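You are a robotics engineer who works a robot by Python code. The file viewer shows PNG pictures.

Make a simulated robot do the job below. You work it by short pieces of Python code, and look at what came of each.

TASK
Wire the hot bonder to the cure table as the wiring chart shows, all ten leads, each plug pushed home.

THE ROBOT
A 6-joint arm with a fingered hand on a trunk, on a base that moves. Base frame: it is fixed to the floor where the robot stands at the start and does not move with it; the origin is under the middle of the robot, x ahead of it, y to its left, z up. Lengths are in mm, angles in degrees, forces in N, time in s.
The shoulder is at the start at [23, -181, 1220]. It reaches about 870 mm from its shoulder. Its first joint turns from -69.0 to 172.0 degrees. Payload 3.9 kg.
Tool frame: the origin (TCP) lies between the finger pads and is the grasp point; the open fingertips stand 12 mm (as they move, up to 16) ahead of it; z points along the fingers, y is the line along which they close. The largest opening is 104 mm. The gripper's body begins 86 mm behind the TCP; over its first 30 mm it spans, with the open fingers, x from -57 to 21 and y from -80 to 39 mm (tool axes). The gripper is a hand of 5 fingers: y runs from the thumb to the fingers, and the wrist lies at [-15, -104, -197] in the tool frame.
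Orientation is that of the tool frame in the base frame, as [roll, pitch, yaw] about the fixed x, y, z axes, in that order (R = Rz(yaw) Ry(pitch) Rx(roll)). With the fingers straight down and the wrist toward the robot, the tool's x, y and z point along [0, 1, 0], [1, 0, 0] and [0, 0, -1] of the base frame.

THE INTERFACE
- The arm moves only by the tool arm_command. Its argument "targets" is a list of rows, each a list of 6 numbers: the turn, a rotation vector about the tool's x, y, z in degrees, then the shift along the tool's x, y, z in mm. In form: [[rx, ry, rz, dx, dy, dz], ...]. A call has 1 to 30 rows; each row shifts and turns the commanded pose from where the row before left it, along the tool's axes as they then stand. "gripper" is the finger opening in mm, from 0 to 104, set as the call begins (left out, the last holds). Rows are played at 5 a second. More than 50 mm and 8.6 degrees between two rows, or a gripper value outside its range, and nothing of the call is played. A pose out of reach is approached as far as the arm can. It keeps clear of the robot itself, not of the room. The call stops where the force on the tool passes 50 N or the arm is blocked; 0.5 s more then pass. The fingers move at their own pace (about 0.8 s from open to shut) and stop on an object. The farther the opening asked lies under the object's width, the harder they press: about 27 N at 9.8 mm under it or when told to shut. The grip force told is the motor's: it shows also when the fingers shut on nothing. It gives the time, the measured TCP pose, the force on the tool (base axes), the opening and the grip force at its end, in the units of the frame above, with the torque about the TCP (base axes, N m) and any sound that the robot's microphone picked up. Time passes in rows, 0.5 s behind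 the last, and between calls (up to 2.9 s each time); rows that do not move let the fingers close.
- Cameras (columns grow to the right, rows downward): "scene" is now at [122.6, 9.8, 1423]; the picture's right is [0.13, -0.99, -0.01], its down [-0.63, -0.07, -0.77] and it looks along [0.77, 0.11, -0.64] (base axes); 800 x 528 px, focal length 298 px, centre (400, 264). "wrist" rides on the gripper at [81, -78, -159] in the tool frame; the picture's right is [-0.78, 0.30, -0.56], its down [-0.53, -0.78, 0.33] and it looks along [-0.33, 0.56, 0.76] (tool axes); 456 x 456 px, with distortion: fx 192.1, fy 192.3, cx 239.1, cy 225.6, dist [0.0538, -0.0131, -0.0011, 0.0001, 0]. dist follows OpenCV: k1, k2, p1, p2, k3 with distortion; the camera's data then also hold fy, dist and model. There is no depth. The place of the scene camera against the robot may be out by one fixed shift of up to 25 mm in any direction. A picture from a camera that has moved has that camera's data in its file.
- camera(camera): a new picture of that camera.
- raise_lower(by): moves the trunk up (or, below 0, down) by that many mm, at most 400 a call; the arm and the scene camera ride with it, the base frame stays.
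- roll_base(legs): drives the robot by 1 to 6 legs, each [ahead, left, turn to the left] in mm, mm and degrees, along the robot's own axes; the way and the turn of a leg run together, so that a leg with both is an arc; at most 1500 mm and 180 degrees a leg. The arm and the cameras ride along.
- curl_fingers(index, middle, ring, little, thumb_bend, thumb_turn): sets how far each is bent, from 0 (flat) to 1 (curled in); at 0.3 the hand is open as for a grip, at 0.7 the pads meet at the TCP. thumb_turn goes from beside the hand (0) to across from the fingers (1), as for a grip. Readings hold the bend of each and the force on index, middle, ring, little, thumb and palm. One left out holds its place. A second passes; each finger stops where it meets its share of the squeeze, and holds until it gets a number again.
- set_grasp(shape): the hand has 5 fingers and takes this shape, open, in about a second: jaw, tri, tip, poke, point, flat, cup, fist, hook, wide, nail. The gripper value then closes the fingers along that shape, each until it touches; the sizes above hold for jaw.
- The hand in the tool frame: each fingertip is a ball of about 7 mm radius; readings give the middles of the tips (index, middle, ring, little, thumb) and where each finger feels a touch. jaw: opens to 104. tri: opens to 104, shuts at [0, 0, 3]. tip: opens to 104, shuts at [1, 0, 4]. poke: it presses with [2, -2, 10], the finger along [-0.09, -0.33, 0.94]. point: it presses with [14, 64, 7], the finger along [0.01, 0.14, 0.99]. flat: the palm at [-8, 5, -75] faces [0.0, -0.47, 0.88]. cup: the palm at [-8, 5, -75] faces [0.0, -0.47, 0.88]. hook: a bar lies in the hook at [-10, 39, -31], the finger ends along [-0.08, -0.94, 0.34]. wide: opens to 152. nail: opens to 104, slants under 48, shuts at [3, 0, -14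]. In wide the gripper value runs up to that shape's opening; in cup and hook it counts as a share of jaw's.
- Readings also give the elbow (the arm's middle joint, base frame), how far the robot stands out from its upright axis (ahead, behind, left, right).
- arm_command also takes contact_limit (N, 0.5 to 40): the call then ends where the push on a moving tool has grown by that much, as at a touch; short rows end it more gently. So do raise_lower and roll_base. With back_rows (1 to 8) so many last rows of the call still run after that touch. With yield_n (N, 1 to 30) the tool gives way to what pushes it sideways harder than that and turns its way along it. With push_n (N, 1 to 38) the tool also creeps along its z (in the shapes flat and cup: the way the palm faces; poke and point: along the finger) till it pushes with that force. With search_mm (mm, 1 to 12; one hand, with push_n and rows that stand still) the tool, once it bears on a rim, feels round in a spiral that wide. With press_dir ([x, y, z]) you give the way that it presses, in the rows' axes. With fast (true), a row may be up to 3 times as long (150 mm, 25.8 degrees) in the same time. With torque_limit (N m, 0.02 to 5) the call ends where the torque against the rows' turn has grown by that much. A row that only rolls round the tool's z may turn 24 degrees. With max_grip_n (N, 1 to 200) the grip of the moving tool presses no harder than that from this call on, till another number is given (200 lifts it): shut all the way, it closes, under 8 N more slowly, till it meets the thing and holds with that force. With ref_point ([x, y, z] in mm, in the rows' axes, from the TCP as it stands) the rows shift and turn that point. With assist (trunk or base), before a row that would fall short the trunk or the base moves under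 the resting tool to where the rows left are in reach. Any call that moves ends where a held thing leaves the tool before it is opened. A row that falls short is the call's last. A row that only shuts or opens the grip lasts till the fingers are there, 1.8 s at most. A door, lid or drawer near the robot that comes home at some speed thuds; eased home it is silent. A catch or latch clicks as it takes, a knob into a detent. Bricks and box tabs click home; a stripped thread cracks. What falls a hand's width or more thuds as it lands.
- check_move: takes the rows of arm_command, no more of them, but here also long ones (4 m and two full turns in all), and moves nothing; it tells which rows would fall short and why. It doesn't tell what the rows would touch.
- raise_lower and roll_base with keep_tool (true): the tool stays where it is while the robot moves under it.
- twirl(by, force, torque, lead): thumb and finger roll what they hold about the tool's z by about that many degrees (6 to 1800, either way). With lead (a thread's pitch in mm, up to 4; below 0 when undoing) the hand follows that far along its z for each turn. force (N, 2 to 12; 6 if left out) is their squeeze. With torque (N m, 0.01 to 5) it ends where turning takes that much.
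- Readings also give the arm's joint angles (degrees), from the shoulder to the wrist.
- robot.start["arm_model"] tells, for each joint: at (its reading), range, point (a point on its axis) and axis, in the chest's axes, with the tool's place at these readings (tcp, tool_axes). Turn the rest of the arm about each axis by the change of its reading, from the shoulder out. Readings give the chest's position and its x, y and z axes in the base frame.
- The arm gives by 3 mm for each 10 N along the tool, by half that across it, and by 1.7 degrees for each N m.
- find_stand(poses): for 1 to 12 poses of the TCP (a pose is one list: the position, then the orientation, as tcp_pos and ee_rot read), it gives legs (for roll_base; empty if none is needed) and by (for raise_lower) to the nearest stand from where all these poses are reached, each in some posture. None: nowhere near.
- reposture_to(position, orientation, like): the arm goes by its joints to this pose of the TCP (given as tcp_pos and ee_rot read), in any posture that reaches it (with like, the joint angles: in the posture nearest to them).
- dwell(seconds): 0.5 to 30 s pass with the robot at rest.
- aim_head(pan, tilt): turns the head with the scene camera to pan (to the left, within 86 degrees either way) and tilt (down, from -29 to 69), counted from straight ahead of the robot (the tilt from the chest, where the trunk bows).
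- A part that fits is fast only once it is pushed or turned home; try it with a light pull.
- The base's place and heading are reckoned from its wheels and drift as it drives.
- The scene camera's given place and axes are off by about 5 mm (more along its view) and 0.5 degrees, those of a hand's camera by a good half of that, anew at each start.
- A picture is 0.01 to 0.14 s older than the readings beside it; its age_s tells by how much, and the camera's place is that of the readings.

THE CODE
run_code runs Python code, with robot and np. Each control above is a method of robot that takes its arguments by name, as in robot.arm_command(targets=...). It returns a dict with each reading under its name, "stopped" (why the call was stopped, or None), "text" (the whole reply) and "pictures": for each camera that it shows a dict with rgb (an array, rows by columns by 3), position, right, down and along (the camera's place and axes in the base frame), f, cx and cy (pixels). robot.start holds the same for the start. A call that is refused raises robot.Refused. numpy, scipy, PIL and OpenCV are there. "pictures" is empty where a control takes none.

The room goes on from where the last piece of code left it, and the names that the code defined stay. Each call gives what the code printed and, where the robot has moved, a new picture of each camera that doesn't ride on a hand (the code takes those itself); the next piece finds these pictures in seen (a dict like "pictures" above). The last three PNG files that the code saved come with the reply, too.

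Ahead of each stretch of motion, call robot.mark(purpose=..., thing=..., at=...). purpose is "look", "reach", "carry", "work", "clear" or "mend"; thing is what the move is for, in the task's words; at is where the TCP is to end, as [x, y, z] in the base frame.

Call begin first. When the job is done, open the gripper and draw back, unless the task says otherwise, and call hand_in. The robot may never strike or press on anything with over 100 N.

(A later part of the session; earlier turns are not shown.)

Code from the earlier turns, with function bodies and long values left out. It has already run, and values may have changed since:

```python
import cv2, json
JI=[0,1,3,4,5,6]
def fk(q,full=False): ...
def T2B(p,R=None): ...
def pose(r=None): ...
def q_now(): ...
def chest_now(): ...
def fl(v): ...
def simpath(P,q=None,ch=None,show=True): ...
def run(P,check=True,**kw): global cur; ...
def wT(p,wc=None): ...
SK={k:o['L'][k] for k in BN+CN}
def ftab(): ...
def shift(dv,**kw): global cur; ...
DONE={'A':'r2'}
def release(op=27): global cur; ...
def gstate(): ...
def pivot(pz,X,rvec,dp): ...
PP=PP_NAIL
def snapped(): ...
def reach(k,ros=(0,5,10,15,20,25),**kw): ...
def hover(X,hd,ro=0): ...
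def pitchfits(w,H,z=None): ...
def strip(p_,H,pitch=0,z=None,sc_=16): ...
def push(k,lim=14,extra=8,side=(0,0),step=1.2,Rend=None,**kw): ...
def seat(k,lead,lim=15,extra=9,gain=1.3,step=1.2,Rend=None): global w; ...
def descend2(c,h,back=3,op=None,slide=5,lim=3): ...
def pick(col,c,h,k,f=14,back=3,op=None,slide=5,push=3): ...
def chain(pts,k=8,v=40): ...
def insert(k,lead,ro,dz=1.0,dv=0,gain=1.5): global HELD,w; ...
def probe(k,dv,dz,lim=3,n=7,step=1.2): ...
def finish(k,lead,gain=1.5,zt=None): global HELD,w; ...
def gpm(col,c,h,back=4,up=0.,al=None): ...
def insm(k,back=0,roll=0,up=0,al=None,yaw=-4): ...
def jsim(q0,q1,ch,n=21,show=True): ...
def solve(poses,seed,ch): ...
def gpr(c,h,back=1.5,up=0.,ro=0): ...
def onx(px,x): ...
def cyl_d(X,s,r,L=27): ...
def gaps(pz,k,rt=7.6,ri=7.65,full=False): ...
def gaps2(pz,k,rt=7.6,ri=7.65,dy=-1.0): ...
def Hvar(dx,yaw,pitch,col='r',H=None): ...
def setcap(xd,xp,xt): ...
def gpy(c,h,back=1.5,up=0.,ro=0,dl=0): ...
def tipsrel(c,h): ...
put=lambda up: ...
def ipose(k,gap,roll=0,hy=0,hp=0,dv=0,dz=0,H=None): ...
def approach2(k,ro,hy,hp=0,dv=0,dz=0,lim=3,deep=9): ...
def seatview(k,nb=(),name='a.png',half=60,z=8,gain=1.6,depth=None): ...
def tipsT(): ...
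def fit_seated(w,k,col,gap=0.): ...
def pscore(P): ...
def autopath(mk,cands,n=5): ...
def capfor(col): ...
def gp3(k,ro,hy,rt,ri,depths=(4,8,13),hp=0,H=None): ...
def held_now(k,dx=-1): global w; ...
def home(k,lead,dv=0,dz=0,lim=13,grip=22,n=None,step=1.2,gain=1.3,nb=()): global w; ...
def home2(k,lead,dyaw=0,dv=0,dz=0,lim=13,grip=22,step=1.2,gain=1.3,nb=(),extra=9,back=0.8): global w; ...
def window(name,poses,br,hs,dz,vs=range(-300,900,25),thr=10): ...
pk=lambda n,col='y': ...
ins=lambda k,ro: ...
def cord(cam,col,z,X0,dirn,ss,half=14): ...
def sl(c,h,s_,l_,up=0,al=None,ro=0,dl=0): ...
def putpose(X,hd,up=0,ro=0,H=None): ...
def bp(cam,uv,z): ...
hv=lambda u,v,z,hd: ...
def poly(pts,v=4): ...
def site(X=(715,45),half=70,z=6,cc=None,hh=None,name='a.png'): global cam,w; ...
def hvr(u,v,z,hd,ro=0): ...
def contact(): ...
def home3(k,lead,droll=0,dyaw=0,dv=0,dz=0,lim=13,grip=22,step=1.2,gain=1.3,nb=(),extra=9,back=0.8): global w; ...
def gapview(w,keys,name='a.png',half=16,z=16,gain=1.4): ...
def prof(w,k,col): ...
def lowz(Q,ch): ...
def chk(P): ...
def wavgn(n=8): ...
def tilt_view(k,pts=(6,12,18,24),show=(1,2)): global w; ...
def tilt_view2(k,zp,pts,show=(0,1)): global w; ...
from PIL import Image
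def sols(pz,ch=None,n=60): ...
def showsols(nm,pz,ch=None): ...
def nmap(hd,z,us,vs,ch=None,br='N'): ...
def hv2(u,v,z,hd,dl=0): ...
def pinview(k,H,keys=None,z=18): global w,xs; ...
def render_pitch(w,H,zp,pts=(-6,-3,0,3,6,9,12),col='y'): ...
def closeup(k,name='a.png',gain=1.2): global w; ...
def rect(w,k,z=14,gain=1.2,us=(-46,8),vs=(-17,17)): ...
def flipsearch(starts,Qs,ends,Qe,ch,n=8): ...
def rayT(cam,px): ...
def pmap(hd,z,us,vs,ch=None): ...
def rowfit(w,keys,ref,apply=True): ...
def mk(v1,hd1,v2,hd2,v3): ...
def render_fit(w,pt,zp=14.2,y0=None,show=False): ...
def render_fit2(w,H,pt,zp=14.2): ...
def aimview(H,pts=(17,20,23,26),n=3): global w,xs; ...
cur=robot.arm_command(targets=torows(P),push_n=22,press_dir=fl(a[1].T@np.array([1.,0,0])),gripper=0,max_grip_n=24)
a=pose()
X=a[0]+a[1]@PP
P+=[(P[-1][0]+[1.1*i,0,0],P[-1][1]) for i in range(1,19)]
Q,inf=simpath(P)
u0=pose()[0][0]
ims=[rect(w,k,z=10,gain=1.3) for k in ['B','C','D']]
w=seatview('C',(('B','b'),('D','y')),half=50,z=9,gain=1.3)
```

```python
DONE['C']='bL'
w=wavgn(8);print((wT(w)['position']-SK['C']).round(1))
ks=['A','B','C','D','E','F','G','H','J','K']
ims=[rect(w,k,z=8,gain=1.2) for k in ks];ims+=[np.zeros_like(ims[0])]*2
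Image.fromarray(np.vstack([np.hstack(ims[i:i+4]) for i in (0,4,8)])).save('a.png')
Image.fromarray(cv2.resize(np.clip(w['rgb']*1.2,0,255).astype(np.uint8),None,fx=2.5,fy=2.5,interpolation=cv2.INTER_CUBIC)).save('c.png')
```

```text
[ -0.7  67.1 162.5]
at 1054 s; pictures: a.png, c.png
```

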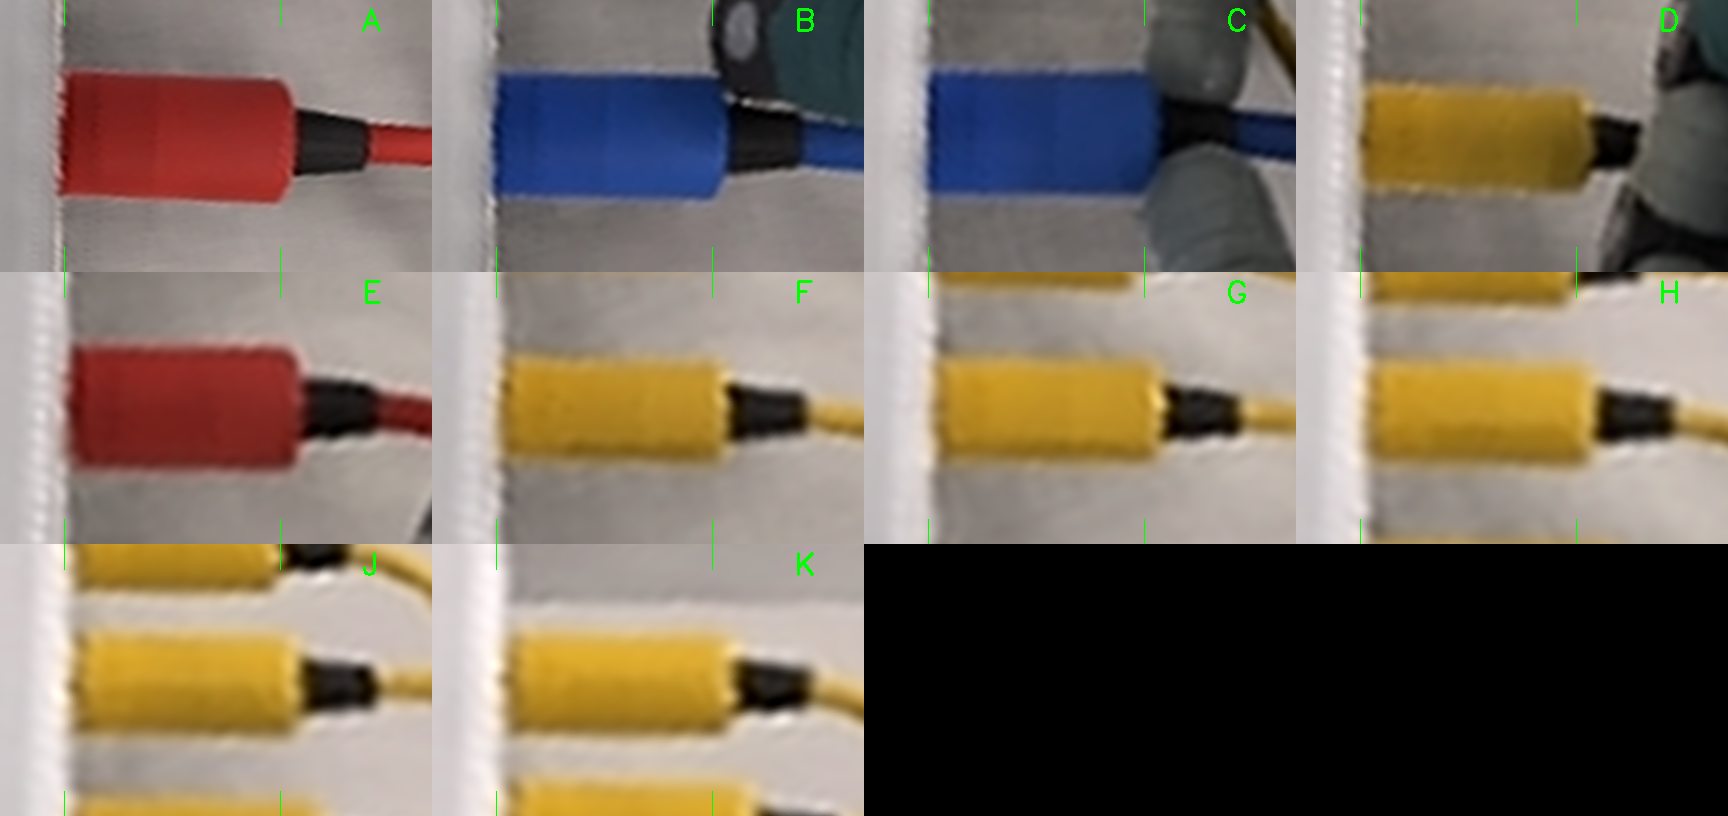

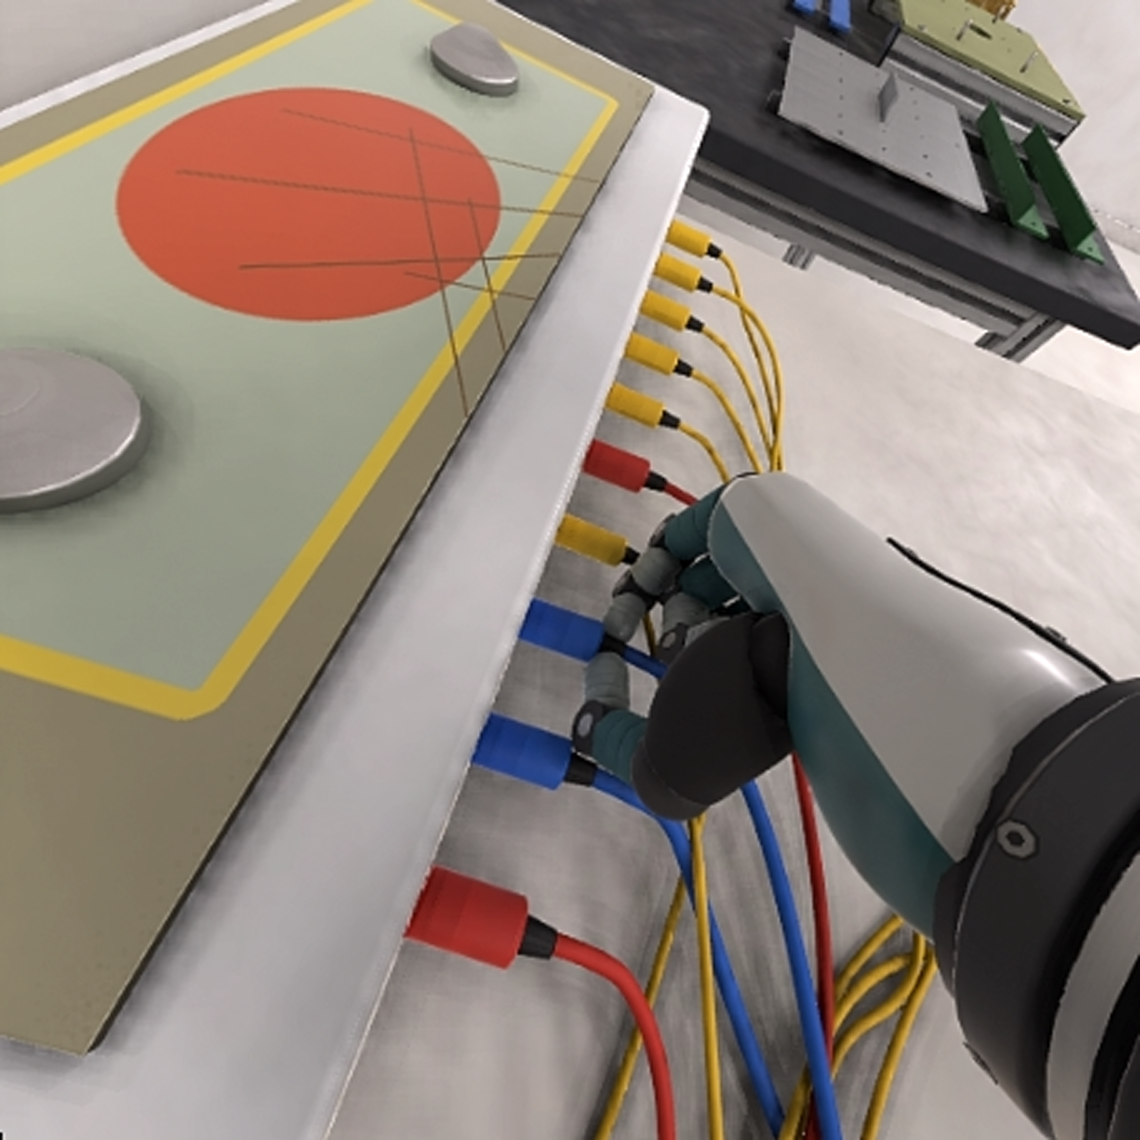

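```python
a=pose()
L1=[(a[0]+d,a[1]) for d in np.array([[-1,0,2],[-3,0,8],[-6,0,16],[-13,0,27],[-24,0,36]])]
def mk(u,v,z,hd):
    return chain([L1[-1],hv(740,15,80,-3),hv(u,v,z,hd)],k=6,v=36)
res=[]
Q0,inf0=simpath(L1)
for u in (480,520):
  for v in (20,60,100):
    for z in (75,90,110):
      for hd in (-45,-30,-15):
        P=mk(u,v,z,hd);Q,inf=simpath(P,q=Q0[-1],show=False);res.append((min(min(inf['margin']),inf['sigma']-15,inf['clear'])-inf['err']*5,(u,v,z,hd),inf))
res.sort(key=lambda r:-r[0])
for r in res[:10]: print(r)
```

```text
{'n': 5, 'err': np.float64(0.0), 'margin': [25.0, 63.0, 60.0, 25.0, 41.0, 138.0], 'clear': 44, 'sigma': 23, 'step': 9, 'zmin': 852, 'qend': [-41.0, 84.0, 72.0, -121.0, 68.0, -21.0]}
Traceback (most recent call last):
  File "code24", line 11, in ikseq
    q,n=ik(cR.T@(p-cp),cR.T@R,q,80,lim=False);Q.append(q);E.append(n)
        ~~^^^^^^^^^^^^^^^^^^^^^^^^^^^^^^^^^^^
  File "code10", line 25, in ik
    pp,RR,pts,axs=fk(q,True);e=np.r_[p-pp,200*rv(R@RR.T)]
                  ~~^^^^^^^^
  File "code10", line 14, in fk
    Ri=rod(AX[i],np.radians(q[i]-Q0[i]));t=R@(PT[i]-Ri@PT[i])+t;R=R@Ri
  File "code10", line 9, in rod
    K=np.array([[0,-a[2],a[1]],[a[2],0,-a[0]],[-a[1],a[0],0]]);return np.eye(3)+np.sin(t)*K+(1-np.cos(t))*K@K
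                                                                                ~~~~~~~~~^~
ValueError: operands could not be broadcast together with shapes (6,) (3,3)
at 1054 s; pictures: none, as the robot has not moved
```

```python
am=robot.start['arm_model']
Q0=np.array(am['at'])[JI]
cp,cR=chest_now();pp_,RR_=fk(q_now());print((cp+cR@pp_).round(1),pose()[0].round(1))
Ql,infl=simpath(L1)
res=[]
for u in (480,520):
  for v in (20,60,100):
    for z in (75,90,110):
      for hd in (-45,-30,-15):
        P=mk(u,v,z,hd);Qx,inf=simpath(P,q=Ql[-1],show=False);res.append((min(min(inf['margin']),inf['sigma']-12,inf['clear'])-inf['err']*5,(u,v,z,hd),inf))
res.sort(key=lambda r:-r[0])
for r in res[:10]: print(r)
```

```text
[824.1   1.2 853.9] [826.2  -0.1 850.2]
{'n': 5, 'err': np.float64(0.0), 'margin': [25.0, 63.0, 60.0, 25.0, 41.0, 138.0], 'clear': 44, 'sigma': 23, 'step': 9, 'zmin': 852, 'qend': [-41.0, 84.0, 72.0, -121.0, 68.0, -21.0]}
(np.float64(-8.0), (480, 60, 75, -15), {'n': 11, 'err': np.float64(0.0), 'margin': [8.0, 50.0, 17.0, 7.0, -4.0, 150.0], 'clear': 99, 'sigma': 4, 'step': 17, 'zmin': 881, 'qend': [-41.0, 50.0, 127.0, -157.0, 119.0, 20.0]})
(np.float64(-8.0), (520, 100, 110, -45), {'n': 10, 'err': np.float64(0.0), 'margin': [-7.0, 19.0, 34.0, 43.0, 50.0, 116.0], 'clear': 99, 'sigma': 4, 'step': 18, 'zmin': 886, 'qend': [-73.0, 128.0, 110.0, -76.0, 54.0, 56.0]})
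(np.float64(-9.0), (520, 60, 75, -15), {'n': 10, 'err': np.float64(0.0), 'margin': [8.0, 50.0, 22.0, 14.0, 2.0, 151.0], 'clear': 98, 'sigma': 3, 'step': 17, 'zmin': 881, 'qend': [-40.0, 58.0, 122.0, -150.0, 113.0, 21.0]})
(np.float64(-10.0), (480, 60, 90, -30), {'n': 11, 'err': np.float64(0.0), 'margin': [8.0, 51.0, 21.0, 24.0, -3.0, 136.0], 'clear': 99, 'sigma': 2, 'step': 17, 'zmin': 886, 'qend': [-38.0, 56.0, 123.0, -140.0, 118.0, 36.0]})
(np.float64(-10.0), (480, 100, 110, -45), {'n': 11, 'err': np.float64(0.0), 'margin': [-10.0, 12.0, 29.0, 43.0, 50.0, 108.0], 'clear': 99, 'sigma': 5, 'step': 18, 'zmin': 886, 'qend': [-76.0, 135.0, 115.0, -76.0, 47.0, 64.0]})
(np.float64(-10.0), (520, 60, 90, -30), {'n': 10, 'err': np.float64(0.0), 'margin': [9.0, 51.0, 27.0, 30.0, 2.0, 138.0], 'clear': 98, 'sigma': 2, 'step': 17, 'zmin': 886, 'qend': [-37.0, 62.0, 117.0, -134.0, 113.0, 34.0]})
(np.float64(-10.0), (520, 100, 110, -30), {'n': 10, 'err': np.float64(0.0), 'margin': [-10.0, 10.0, 29.0, 43.0, 50.0, 111.0], 'clear': 99, 'sigma': 4, 'step': 18, 'zmin': 886, 'qend': [-76.0, 137.0, 115.0, -87.0, 51.0, 61.0]})
(np.float64(-10.0), (520, 100, 110, -15), {'n': 10, 'err': np.float64(0.0), 'margin': [7.0, 50.0, 18.0, 15.0, -10.0, 152.0], 'clear': 99, 'sigma': 5, 'step': 18, 'zmin': 886, 'qend': [-31.0, 55.0, 126.0, -149.0, 125.0, 19.0]})
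(np.float64(-11.0), (520, 60, 90, -45), {'n': 10, 'err': np.float64(0.0), 'margin': [-11.0, 25.0, 35.0, 42.0, 49.0, 115.0], 'clear': 98, 'sigma': 2, 'step': 17, 'zmin': 886, 'qend': [-77.0, 122.0, 109.0, -83.0, 53.0, 57.0]})
(np.float64(-12.0), (480, 20, 75, -45), {'n': 11, 'err': np.float64(0.0), 'margin': [9.0, 51.0, 29.0, 38.0, 14.0, 123.0], 'clear': 98, 'sigma': 0, 'step': 17, 'zmin': 881, 'qend': [-46.0, 66.0, 115.0, -124.0, 101.0, 49.0]})
at 1054 s; pictures: none, as the robot has not moved
```

```python
a=pose()
L1=[(a[0]+d,a[1]) for d in np.array([[-1,0,2],[-3,0,8],[-7,0,15],[-15,0,21]])]
Ql,infl=simpath(L1)
def mk(v1,z1,u,v,z,hd):
    return chain([L1[-1],hv(720,v1,z1,-8),hv(u,v,z,hd)],k=6,v=34)
res=[]
for v1 in (-25,-10,5):
 for z1 in (66,72):
  for u in (470,510):
   for v in (-20,10,40):
    for z in (66,80):
      for hd in (-55,-40):
        P=mk(v1,z1,u,v,z,hd);Qx,inf=simpath(P,q=Ql[-1],show=False);res.append((min(min(inf['margin']),inf['sigma']-15,inf['clear'])-inf['err']*5,(v1,z1,u,v,z,hd),inf))
res.sort(key=lambda r:-r[0])
for r in res[:12]: print(r)
```

```text
{'n': 4, 'err': np.float64(0.0), 'margin': [36.0, 71.0, 60.0, 25.0, 41.0, 138.0], 'clear': 44, 'sigma': 41, 'step': 5, 'zmin': 852, 'qend': [-30.0, 76.0, 69.0, -130.0, 73.0, -27.0]}
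(np.float64(14.0), (5, 66, 470, 10, 66, -55), {'n': 12, 'err': np.float64(0.0), 'margin': [18.0, 64.0, 33.0, 33.0, 20.0, 118.0], 'clear': 82, 'sigma': 29, 'step': 13, 'zmin': 871, 'qend': [-48.0, 67.0, 111.0, -117.0, 95.0, 54.0]})
(np.float64(14.0), (5, 66, 510, 10, 66, -55), {'n': 11, 'err': np.float64(0.0), 'margin': [19.0, 64.0, 39.0, 33.0, 22.0, 123.0], 'clear': 81, 'sigma': 29, 'step': 12, 'zmin': 871, 'qend': [-47.0, 72.0, 105.0, -112.0, 92.0, 49.0]})
(np.float64(14.0), (5, 66, 510, 10, 66, -40), {'n': 11, 'err': np.float64(0.0), 'margin': [18.0, 64.0, 33.0, 33.0, 17.0, 129.0], 'clear': 81, 'sigma': 29, 'step': 12, 'zmin': 871, 'qend': [-47.0, 68.0, 111.0, -125.0, 98.0, 43.0]})
(np.float64(14.0), (5, 66, 510, 40, 80, -55), {'n': 11, 'err': np.float64(0.0), 'margin': [20.0, 64.0, 37.0, 33.0, 14.0, 122.0], 'clear': 81, 'sigma': 29, 'step': 12, 'zmin': 871, 'qend': [-40.0, 68.0, 107.0, -114.0, 101.0, 50.0]})
(np.float64(12.0), (5, 66, 470, 10, 66, -40), {'n': 12, 'err': np.float64(0.0), 'margin': [17.0, 64.0, 27.0, 33.0, 12.0, 126.0], 'clear': 82, 'sigma': 28, 'step': 12, 'zmin': 871, 'qend': [-48.0, 62.0, 117.0, -131.0, 103.0, 46.0]})
(np.float64(12.0), (5, 66, 470, 10, 80, -55), {'n': 12, 'err': np.float64(0.0), 'margin': [14.0, 64.0, 31.0, 33.0, 23.0, 115.0], 'clear': 82, 'sigma': 27, 'step': 13, 'zmin': 871, 'qend': [-52.0, 73.0, 113.0, -112.0, 91.0, 57.0]})
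(np.float64(12.0), (5, 66, 510, 40, 66, -55), {'n': 11, 'err': np.float64(0.0), 'margin': [20.0, 64.0, 39.0, 33.0, 12.0, 124.0], 'clear': 81, 'sigma': 29, 'step': 12, 'zmin': 871, 'qend': [-38.0, 63.0, 105.0, -118.0, 103.0, 48.0]})
(np.float64(11.0), (5, 66, 470, 40, 80, -55), {'n': 12, 'err': np.float64(0.0), 'margin': [20.0, 64.0, 31.0, 33.0, 11.0, 117.0], 'clear': 82, 'sigma': 29, 'step': 13, 'zmin': 871, 'qend': [-42.0, 63.0, 113.0, -118.0, 104.0, 55.0]})
(np.float64(10.0), (5, 66, 470, 40, 66, -55), {'n': 12, 'err': np.float64(0.0), 'margin': [20.0, 64.0, 33.0, 33.0, 10.0, 120.0], 'clear': 82, 'sigma': 29, 'step': 13, 'zmin': 871, 'qend': [-40.0, 59.0, 111.0, -121.0, 105.0, 52.0]})
(np.float64(10.0), (5, 66, 510, 10, 80, -40), {'n': 11, 'err': np.float64(0.0), 'margin': [16.0, 63.0, 31.0, 33.0, 21.0, 126.0], 'clear': 81, 'sigma': 25, 'step': 12, 'zmin': 871, 'qend': [-50.0, 74.0, 113.0, -121.0, 94.0, 46.0]})
(np.float64(9.0), (5, 66, 470, 10, 80, -40), {'n': 12, 'err': np.float64(0.0), 'margin': [15.0, 63.0, 25.0, 33.0, 15.0, 123.0], 'clear': 82, 'sigma': 24, 'step': 12, 'zmin': 871, 'qend': [-50.0, 67.0, 119.0, -127.0, 100.0, 49.0]})
(np.float64(9.0), (5, 66, 510, 10, 80, -55), {'n': 11, 'err': np.float64(0.0), 'margin': [14.0, 64.0, 37.0, 33.0, 25.0, 120.0], 'clear': 81, 'sigma': 24, 'step': 12, 'zmin': 871, 'qend': [-52.0, 79.0, 107.0, -107.0, 87.0, 52.0]})
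at 1054 s; pictures: none, as the robot has not moved
```

```python
P=mk(5,66,510,10,80,-40)
release(9);robot.mark(purpose='clear',thing='seated plug in socket C and the leads',at=fl(T2B(P[-1][0])));gstate()
ok=run(L1,contact_limit=6);gstate()
wA=wavgn(6)
Image.fromarray(cv2.resize(np.clip(wA['rgb']*1.2,0,255).astype(np.uint8),None,fx=2.5,fy=2.5,interpolation=cv2.INTER_CUBIC)).save('a.png')
clear_=ok and np.linalg.norm(ftab())<2.5 and all(t is None for t in (cur.get('touch') or [None]))
print('clear',clear_,[round((p+R@PP)[0]) for p,R in P])
if clear_:
    n1=len([1 for p,R in P if (p+R@PP)[0]>660])
    ok=run(P[:n1],gripper=20);wB=wavgn(6);print(ftab())
    if ok: ok=run(P[n1:],gripper=70)
    gstate();wC=wavgn(6)
    for nm,ww in (('b.png',wB),('c.png',wC)): Image.fromarray(cv2.resize(np.clip(ww['rgb']*1.2,0,255).astype(np.uint8),None,fx=2.5,fy=2.5,interpolation=cv2.INTER_CUBIC)).save(nm)
```

```text
t 1055.2 z 850.8 w 10.4 grip 0.1 [0.0, 0.1, 0.0, 0.0, 0.6, 0.0] tips [2.9, 11.7, -14.3] [3.3, -14.1, -15.5] touch [None, None, None, None, [3.8, -5.8, -13.6]] F [ 2.   1.3 -0.3] None
t 1056.7 z 870.0 w 10.3 grip 0.0 [0.0, 0.0, 0.0, 0.0, 0.1, 0.0] tips [2.9, 11.7, -14.3] [2.4, -11.9, -15.2] touch None F [ 0.  -0.3  0.5] None
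clear True [791, 759, 728, 696, 665, 634, 603, 572, 541, 519, 510]
[0.94 0.49 0.  ]
t 1060.1 z 885.5 w 70.3 grip 0.1 [0.1, 0.0, 0.0, 0.0, 0.0, 0.1] tips [-0.1, 41.3, 2.9] [0.5, -42.9, 0.7] touch None F [-0.3 -0.1  0.7] None
at 1060 s; pictures: scene, a.png, b.png, c.png
```

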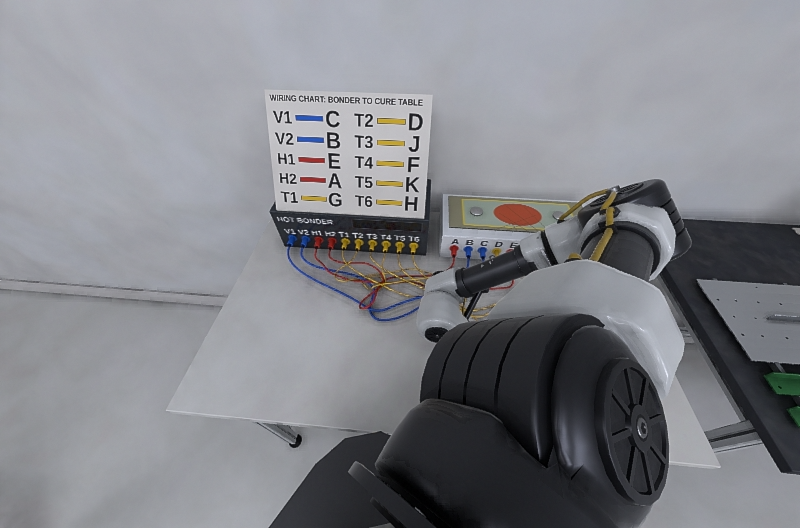

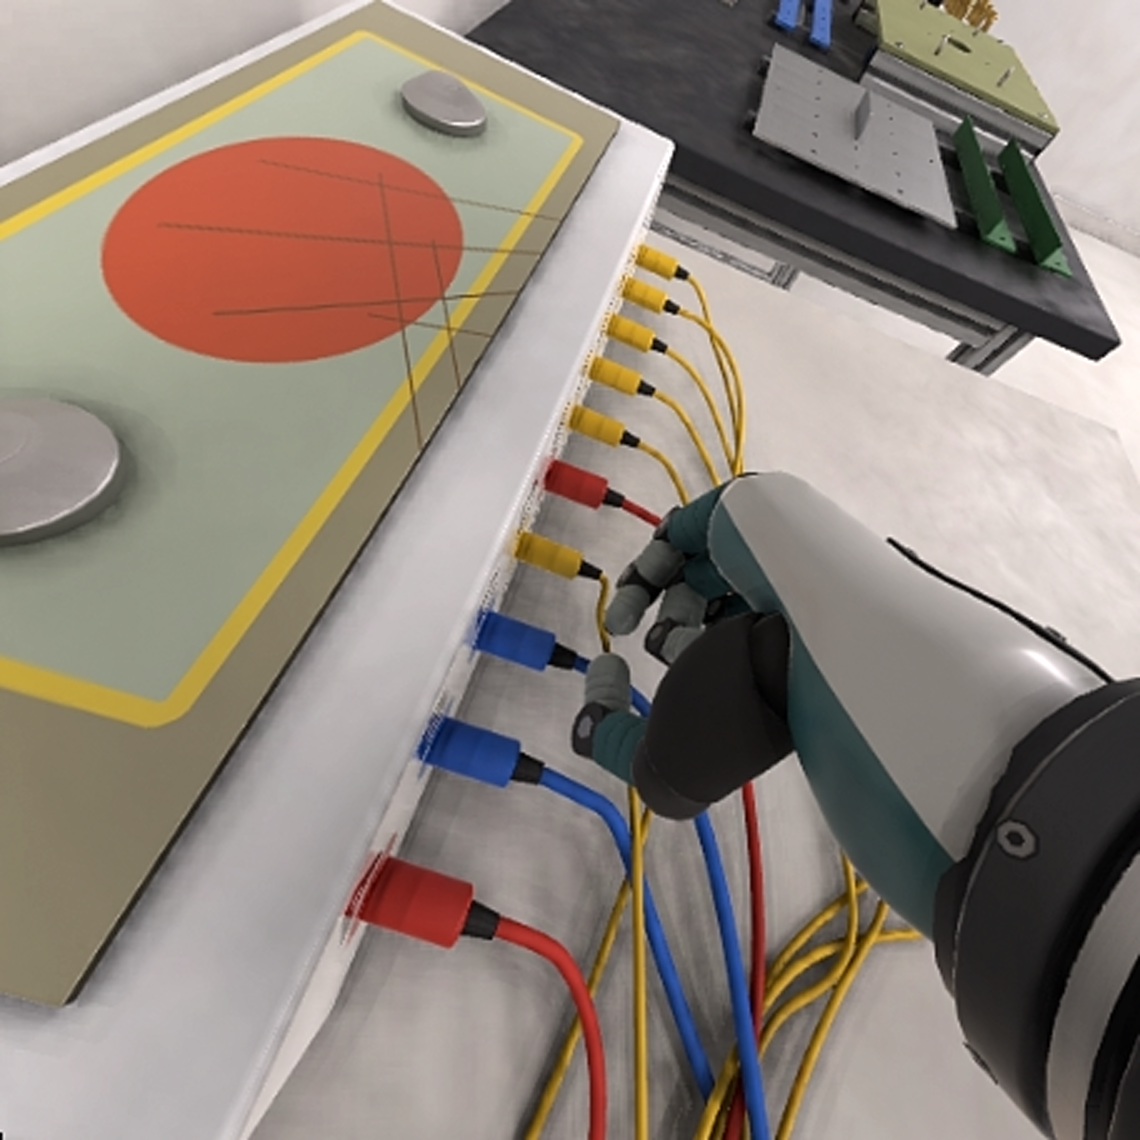

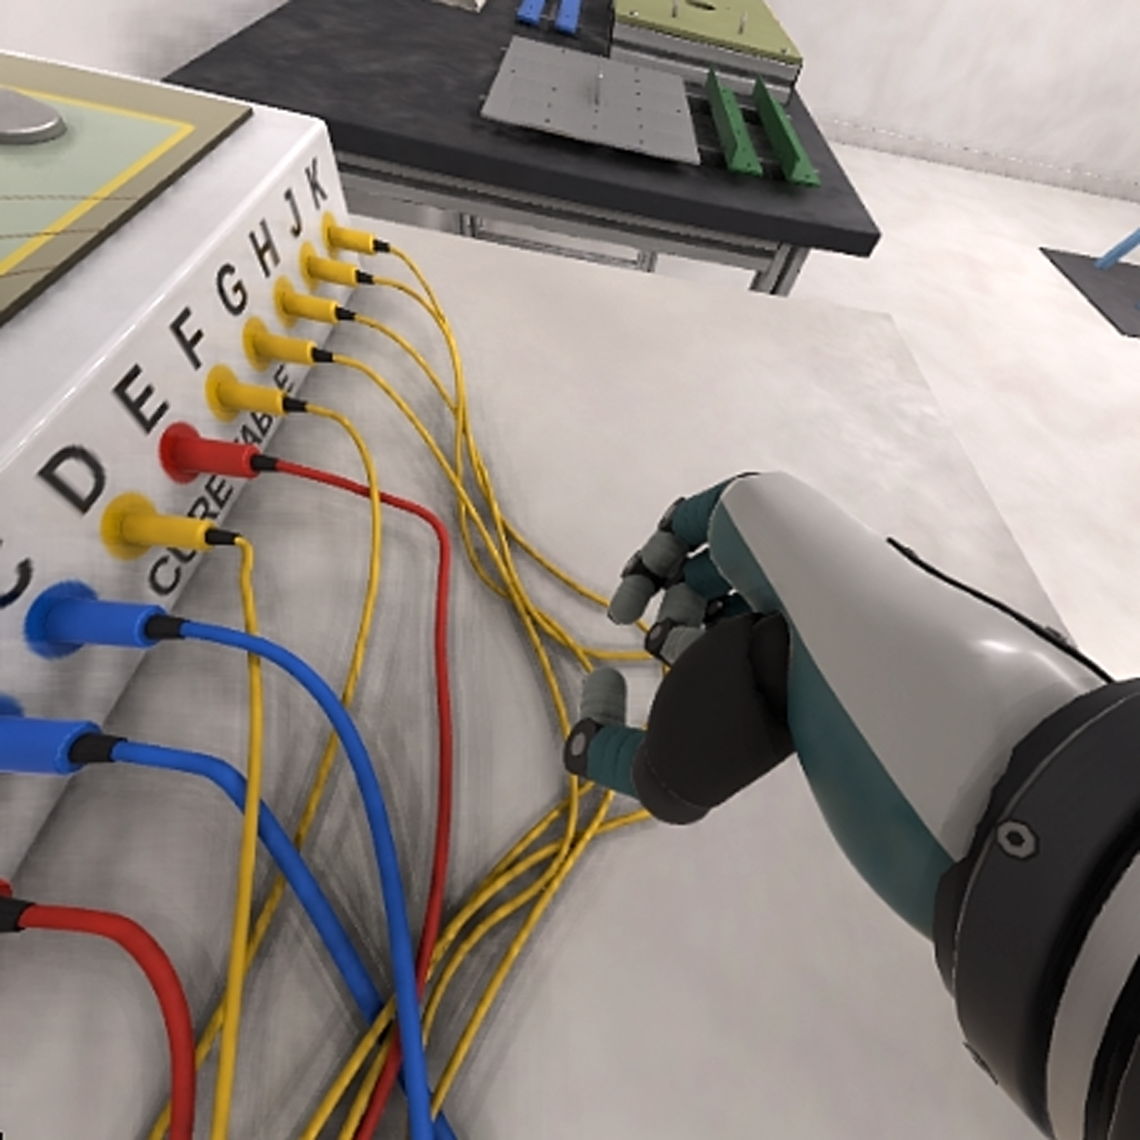

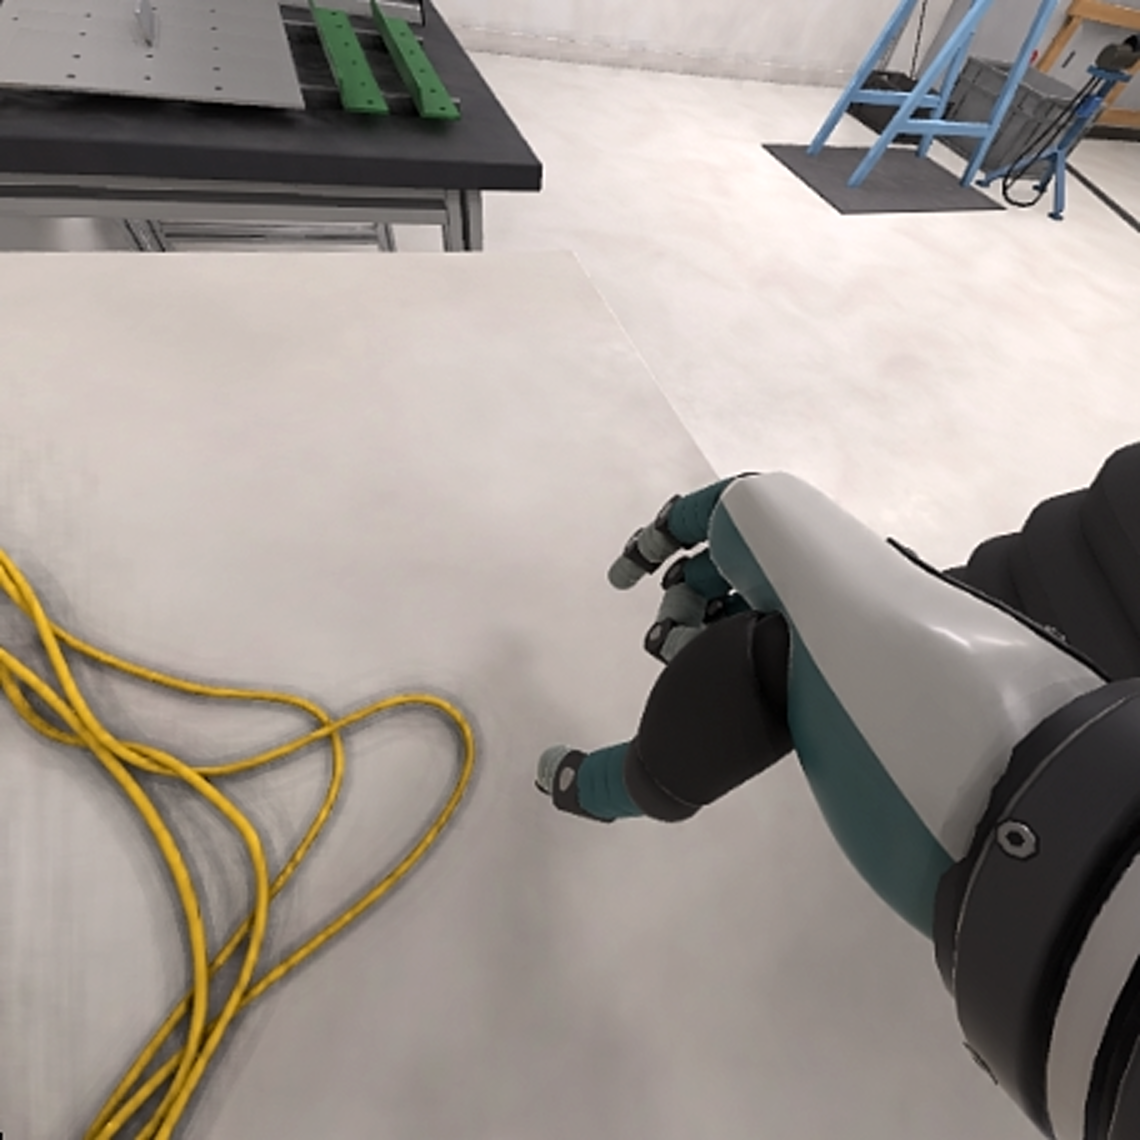

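```python
ims=[rect(wA,k,z=8,gain=1.2) for k in ks];ims+=[np.zeros_like(ims[0])]*2
Image.fromarray(np.vstack([np.hstack(ims[i:i+4]) for i in (0,4,8)])).save('a.png')
S_=[robot.camera(camera='scene')['pictures']['scene']['rgb'].astype(float) for _ in range(8)]
im=np.mean(S_,0)
Image.fromarray(cv2.resize(np.clip(im[80:335,255:545]*1.35,0,255).astype(np.uint8),None,fx=5.5,fy=5.5,interpolation=cv2.INTER_LANCZOS4)).save('b.png')
print(DONE);print(len(DONE))
```

```text
{'A': 'r2', 'H2': 'r2', 'T5': 'ye', 'T6': 'yf', 'K': 'ye', 'H': 'yf', 'B': 'bR', 'V2': 'bR', 'T2': 'ya', 'H1': 'r1', 'E': 'r1', 'G': 'yc', 'T4': 'yb', 'F': 'yb', 'J': 'yd', 'T3': 'yd', 'T1': 'yc', 'D': 'ya', 'V1': 'bL', 'C': 'bL'}
20
at 1060 s; pictures: a.png, b.png
```

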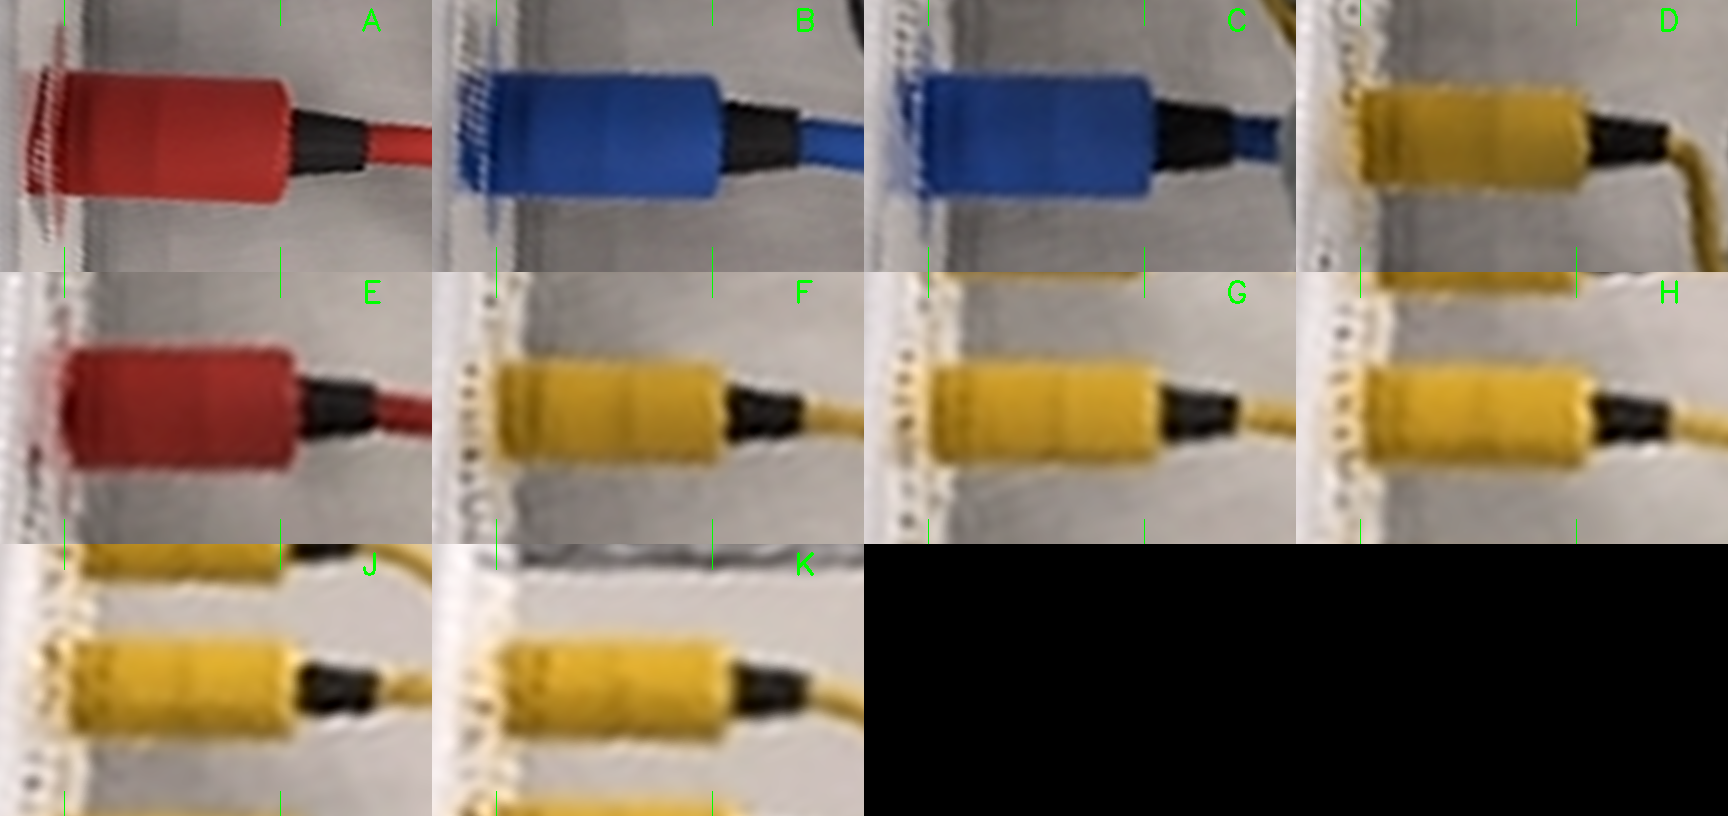

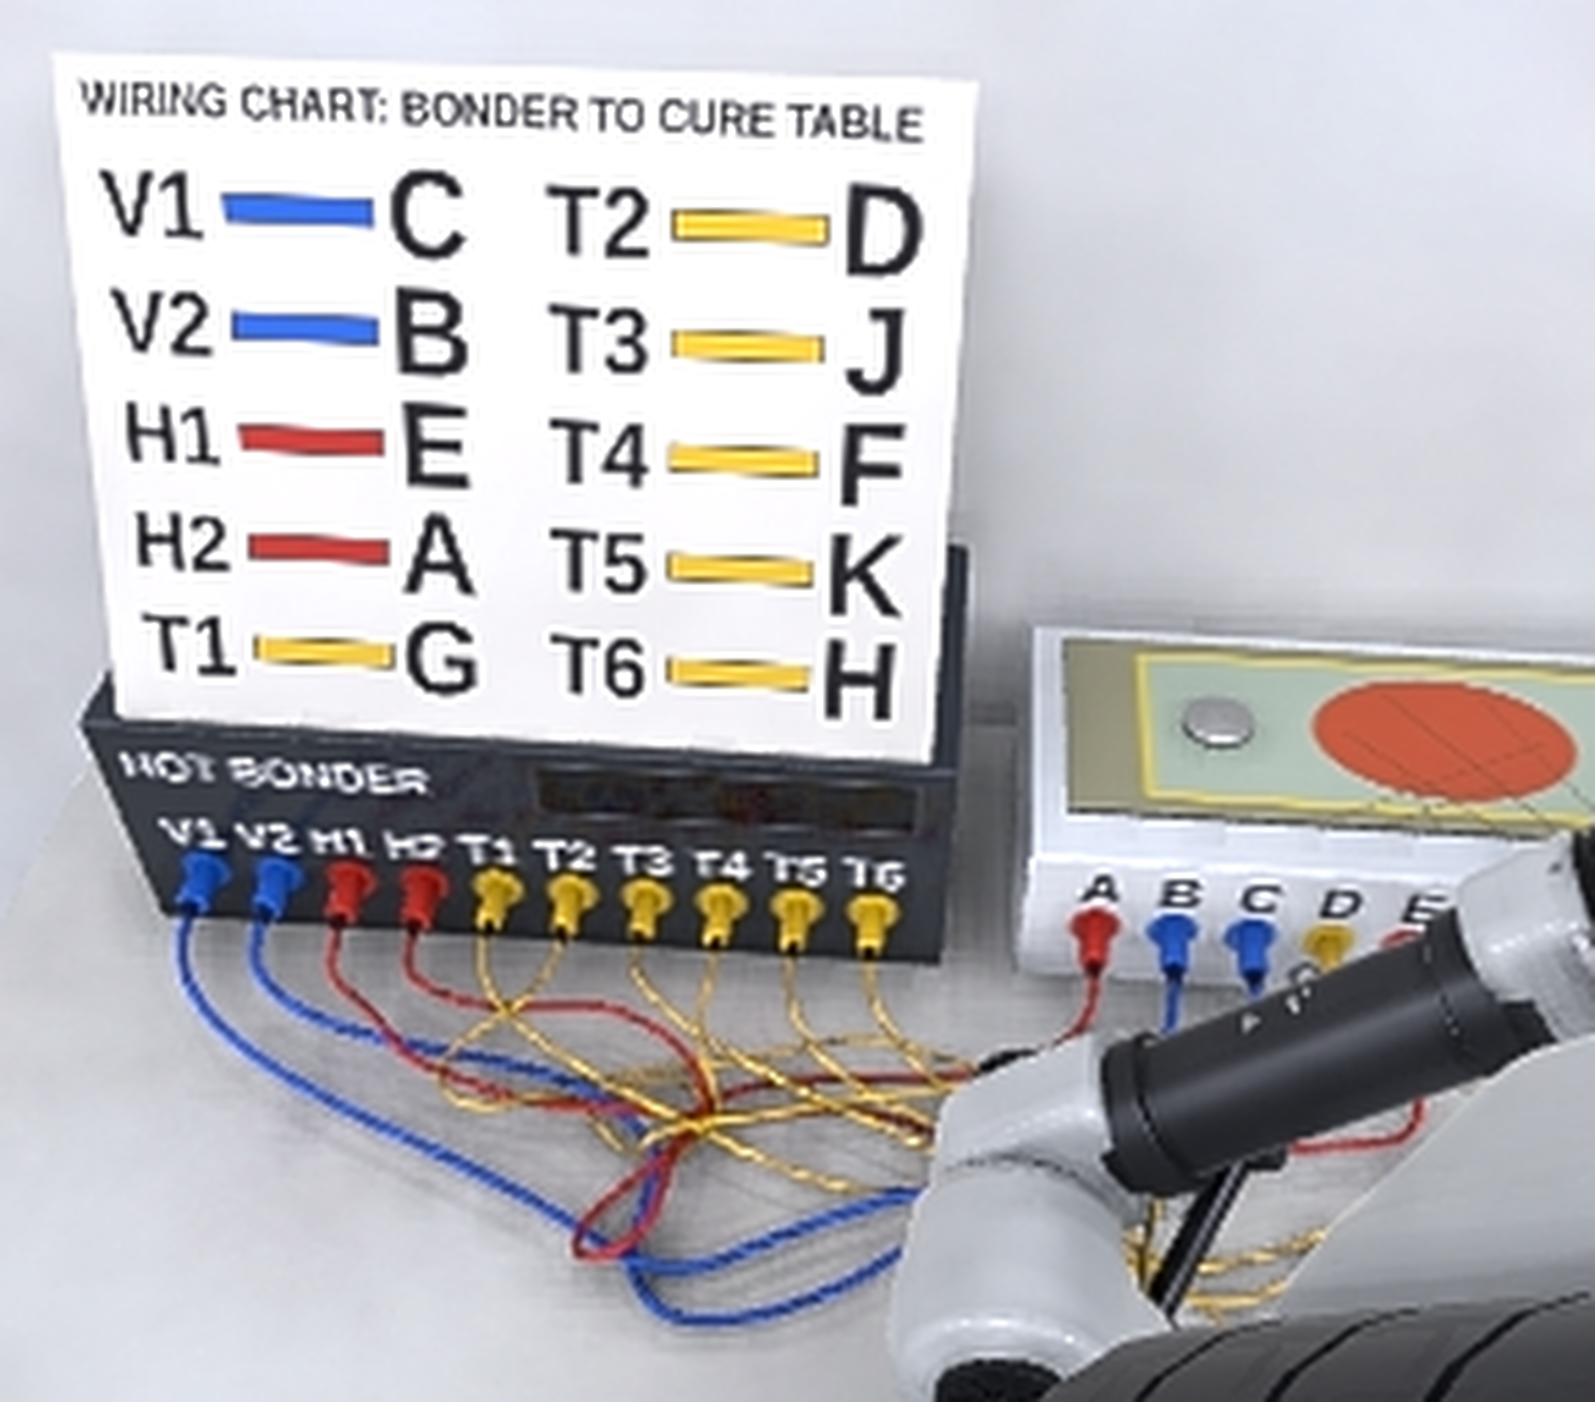

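Request:
hand_in()

```text
Handed in.
```

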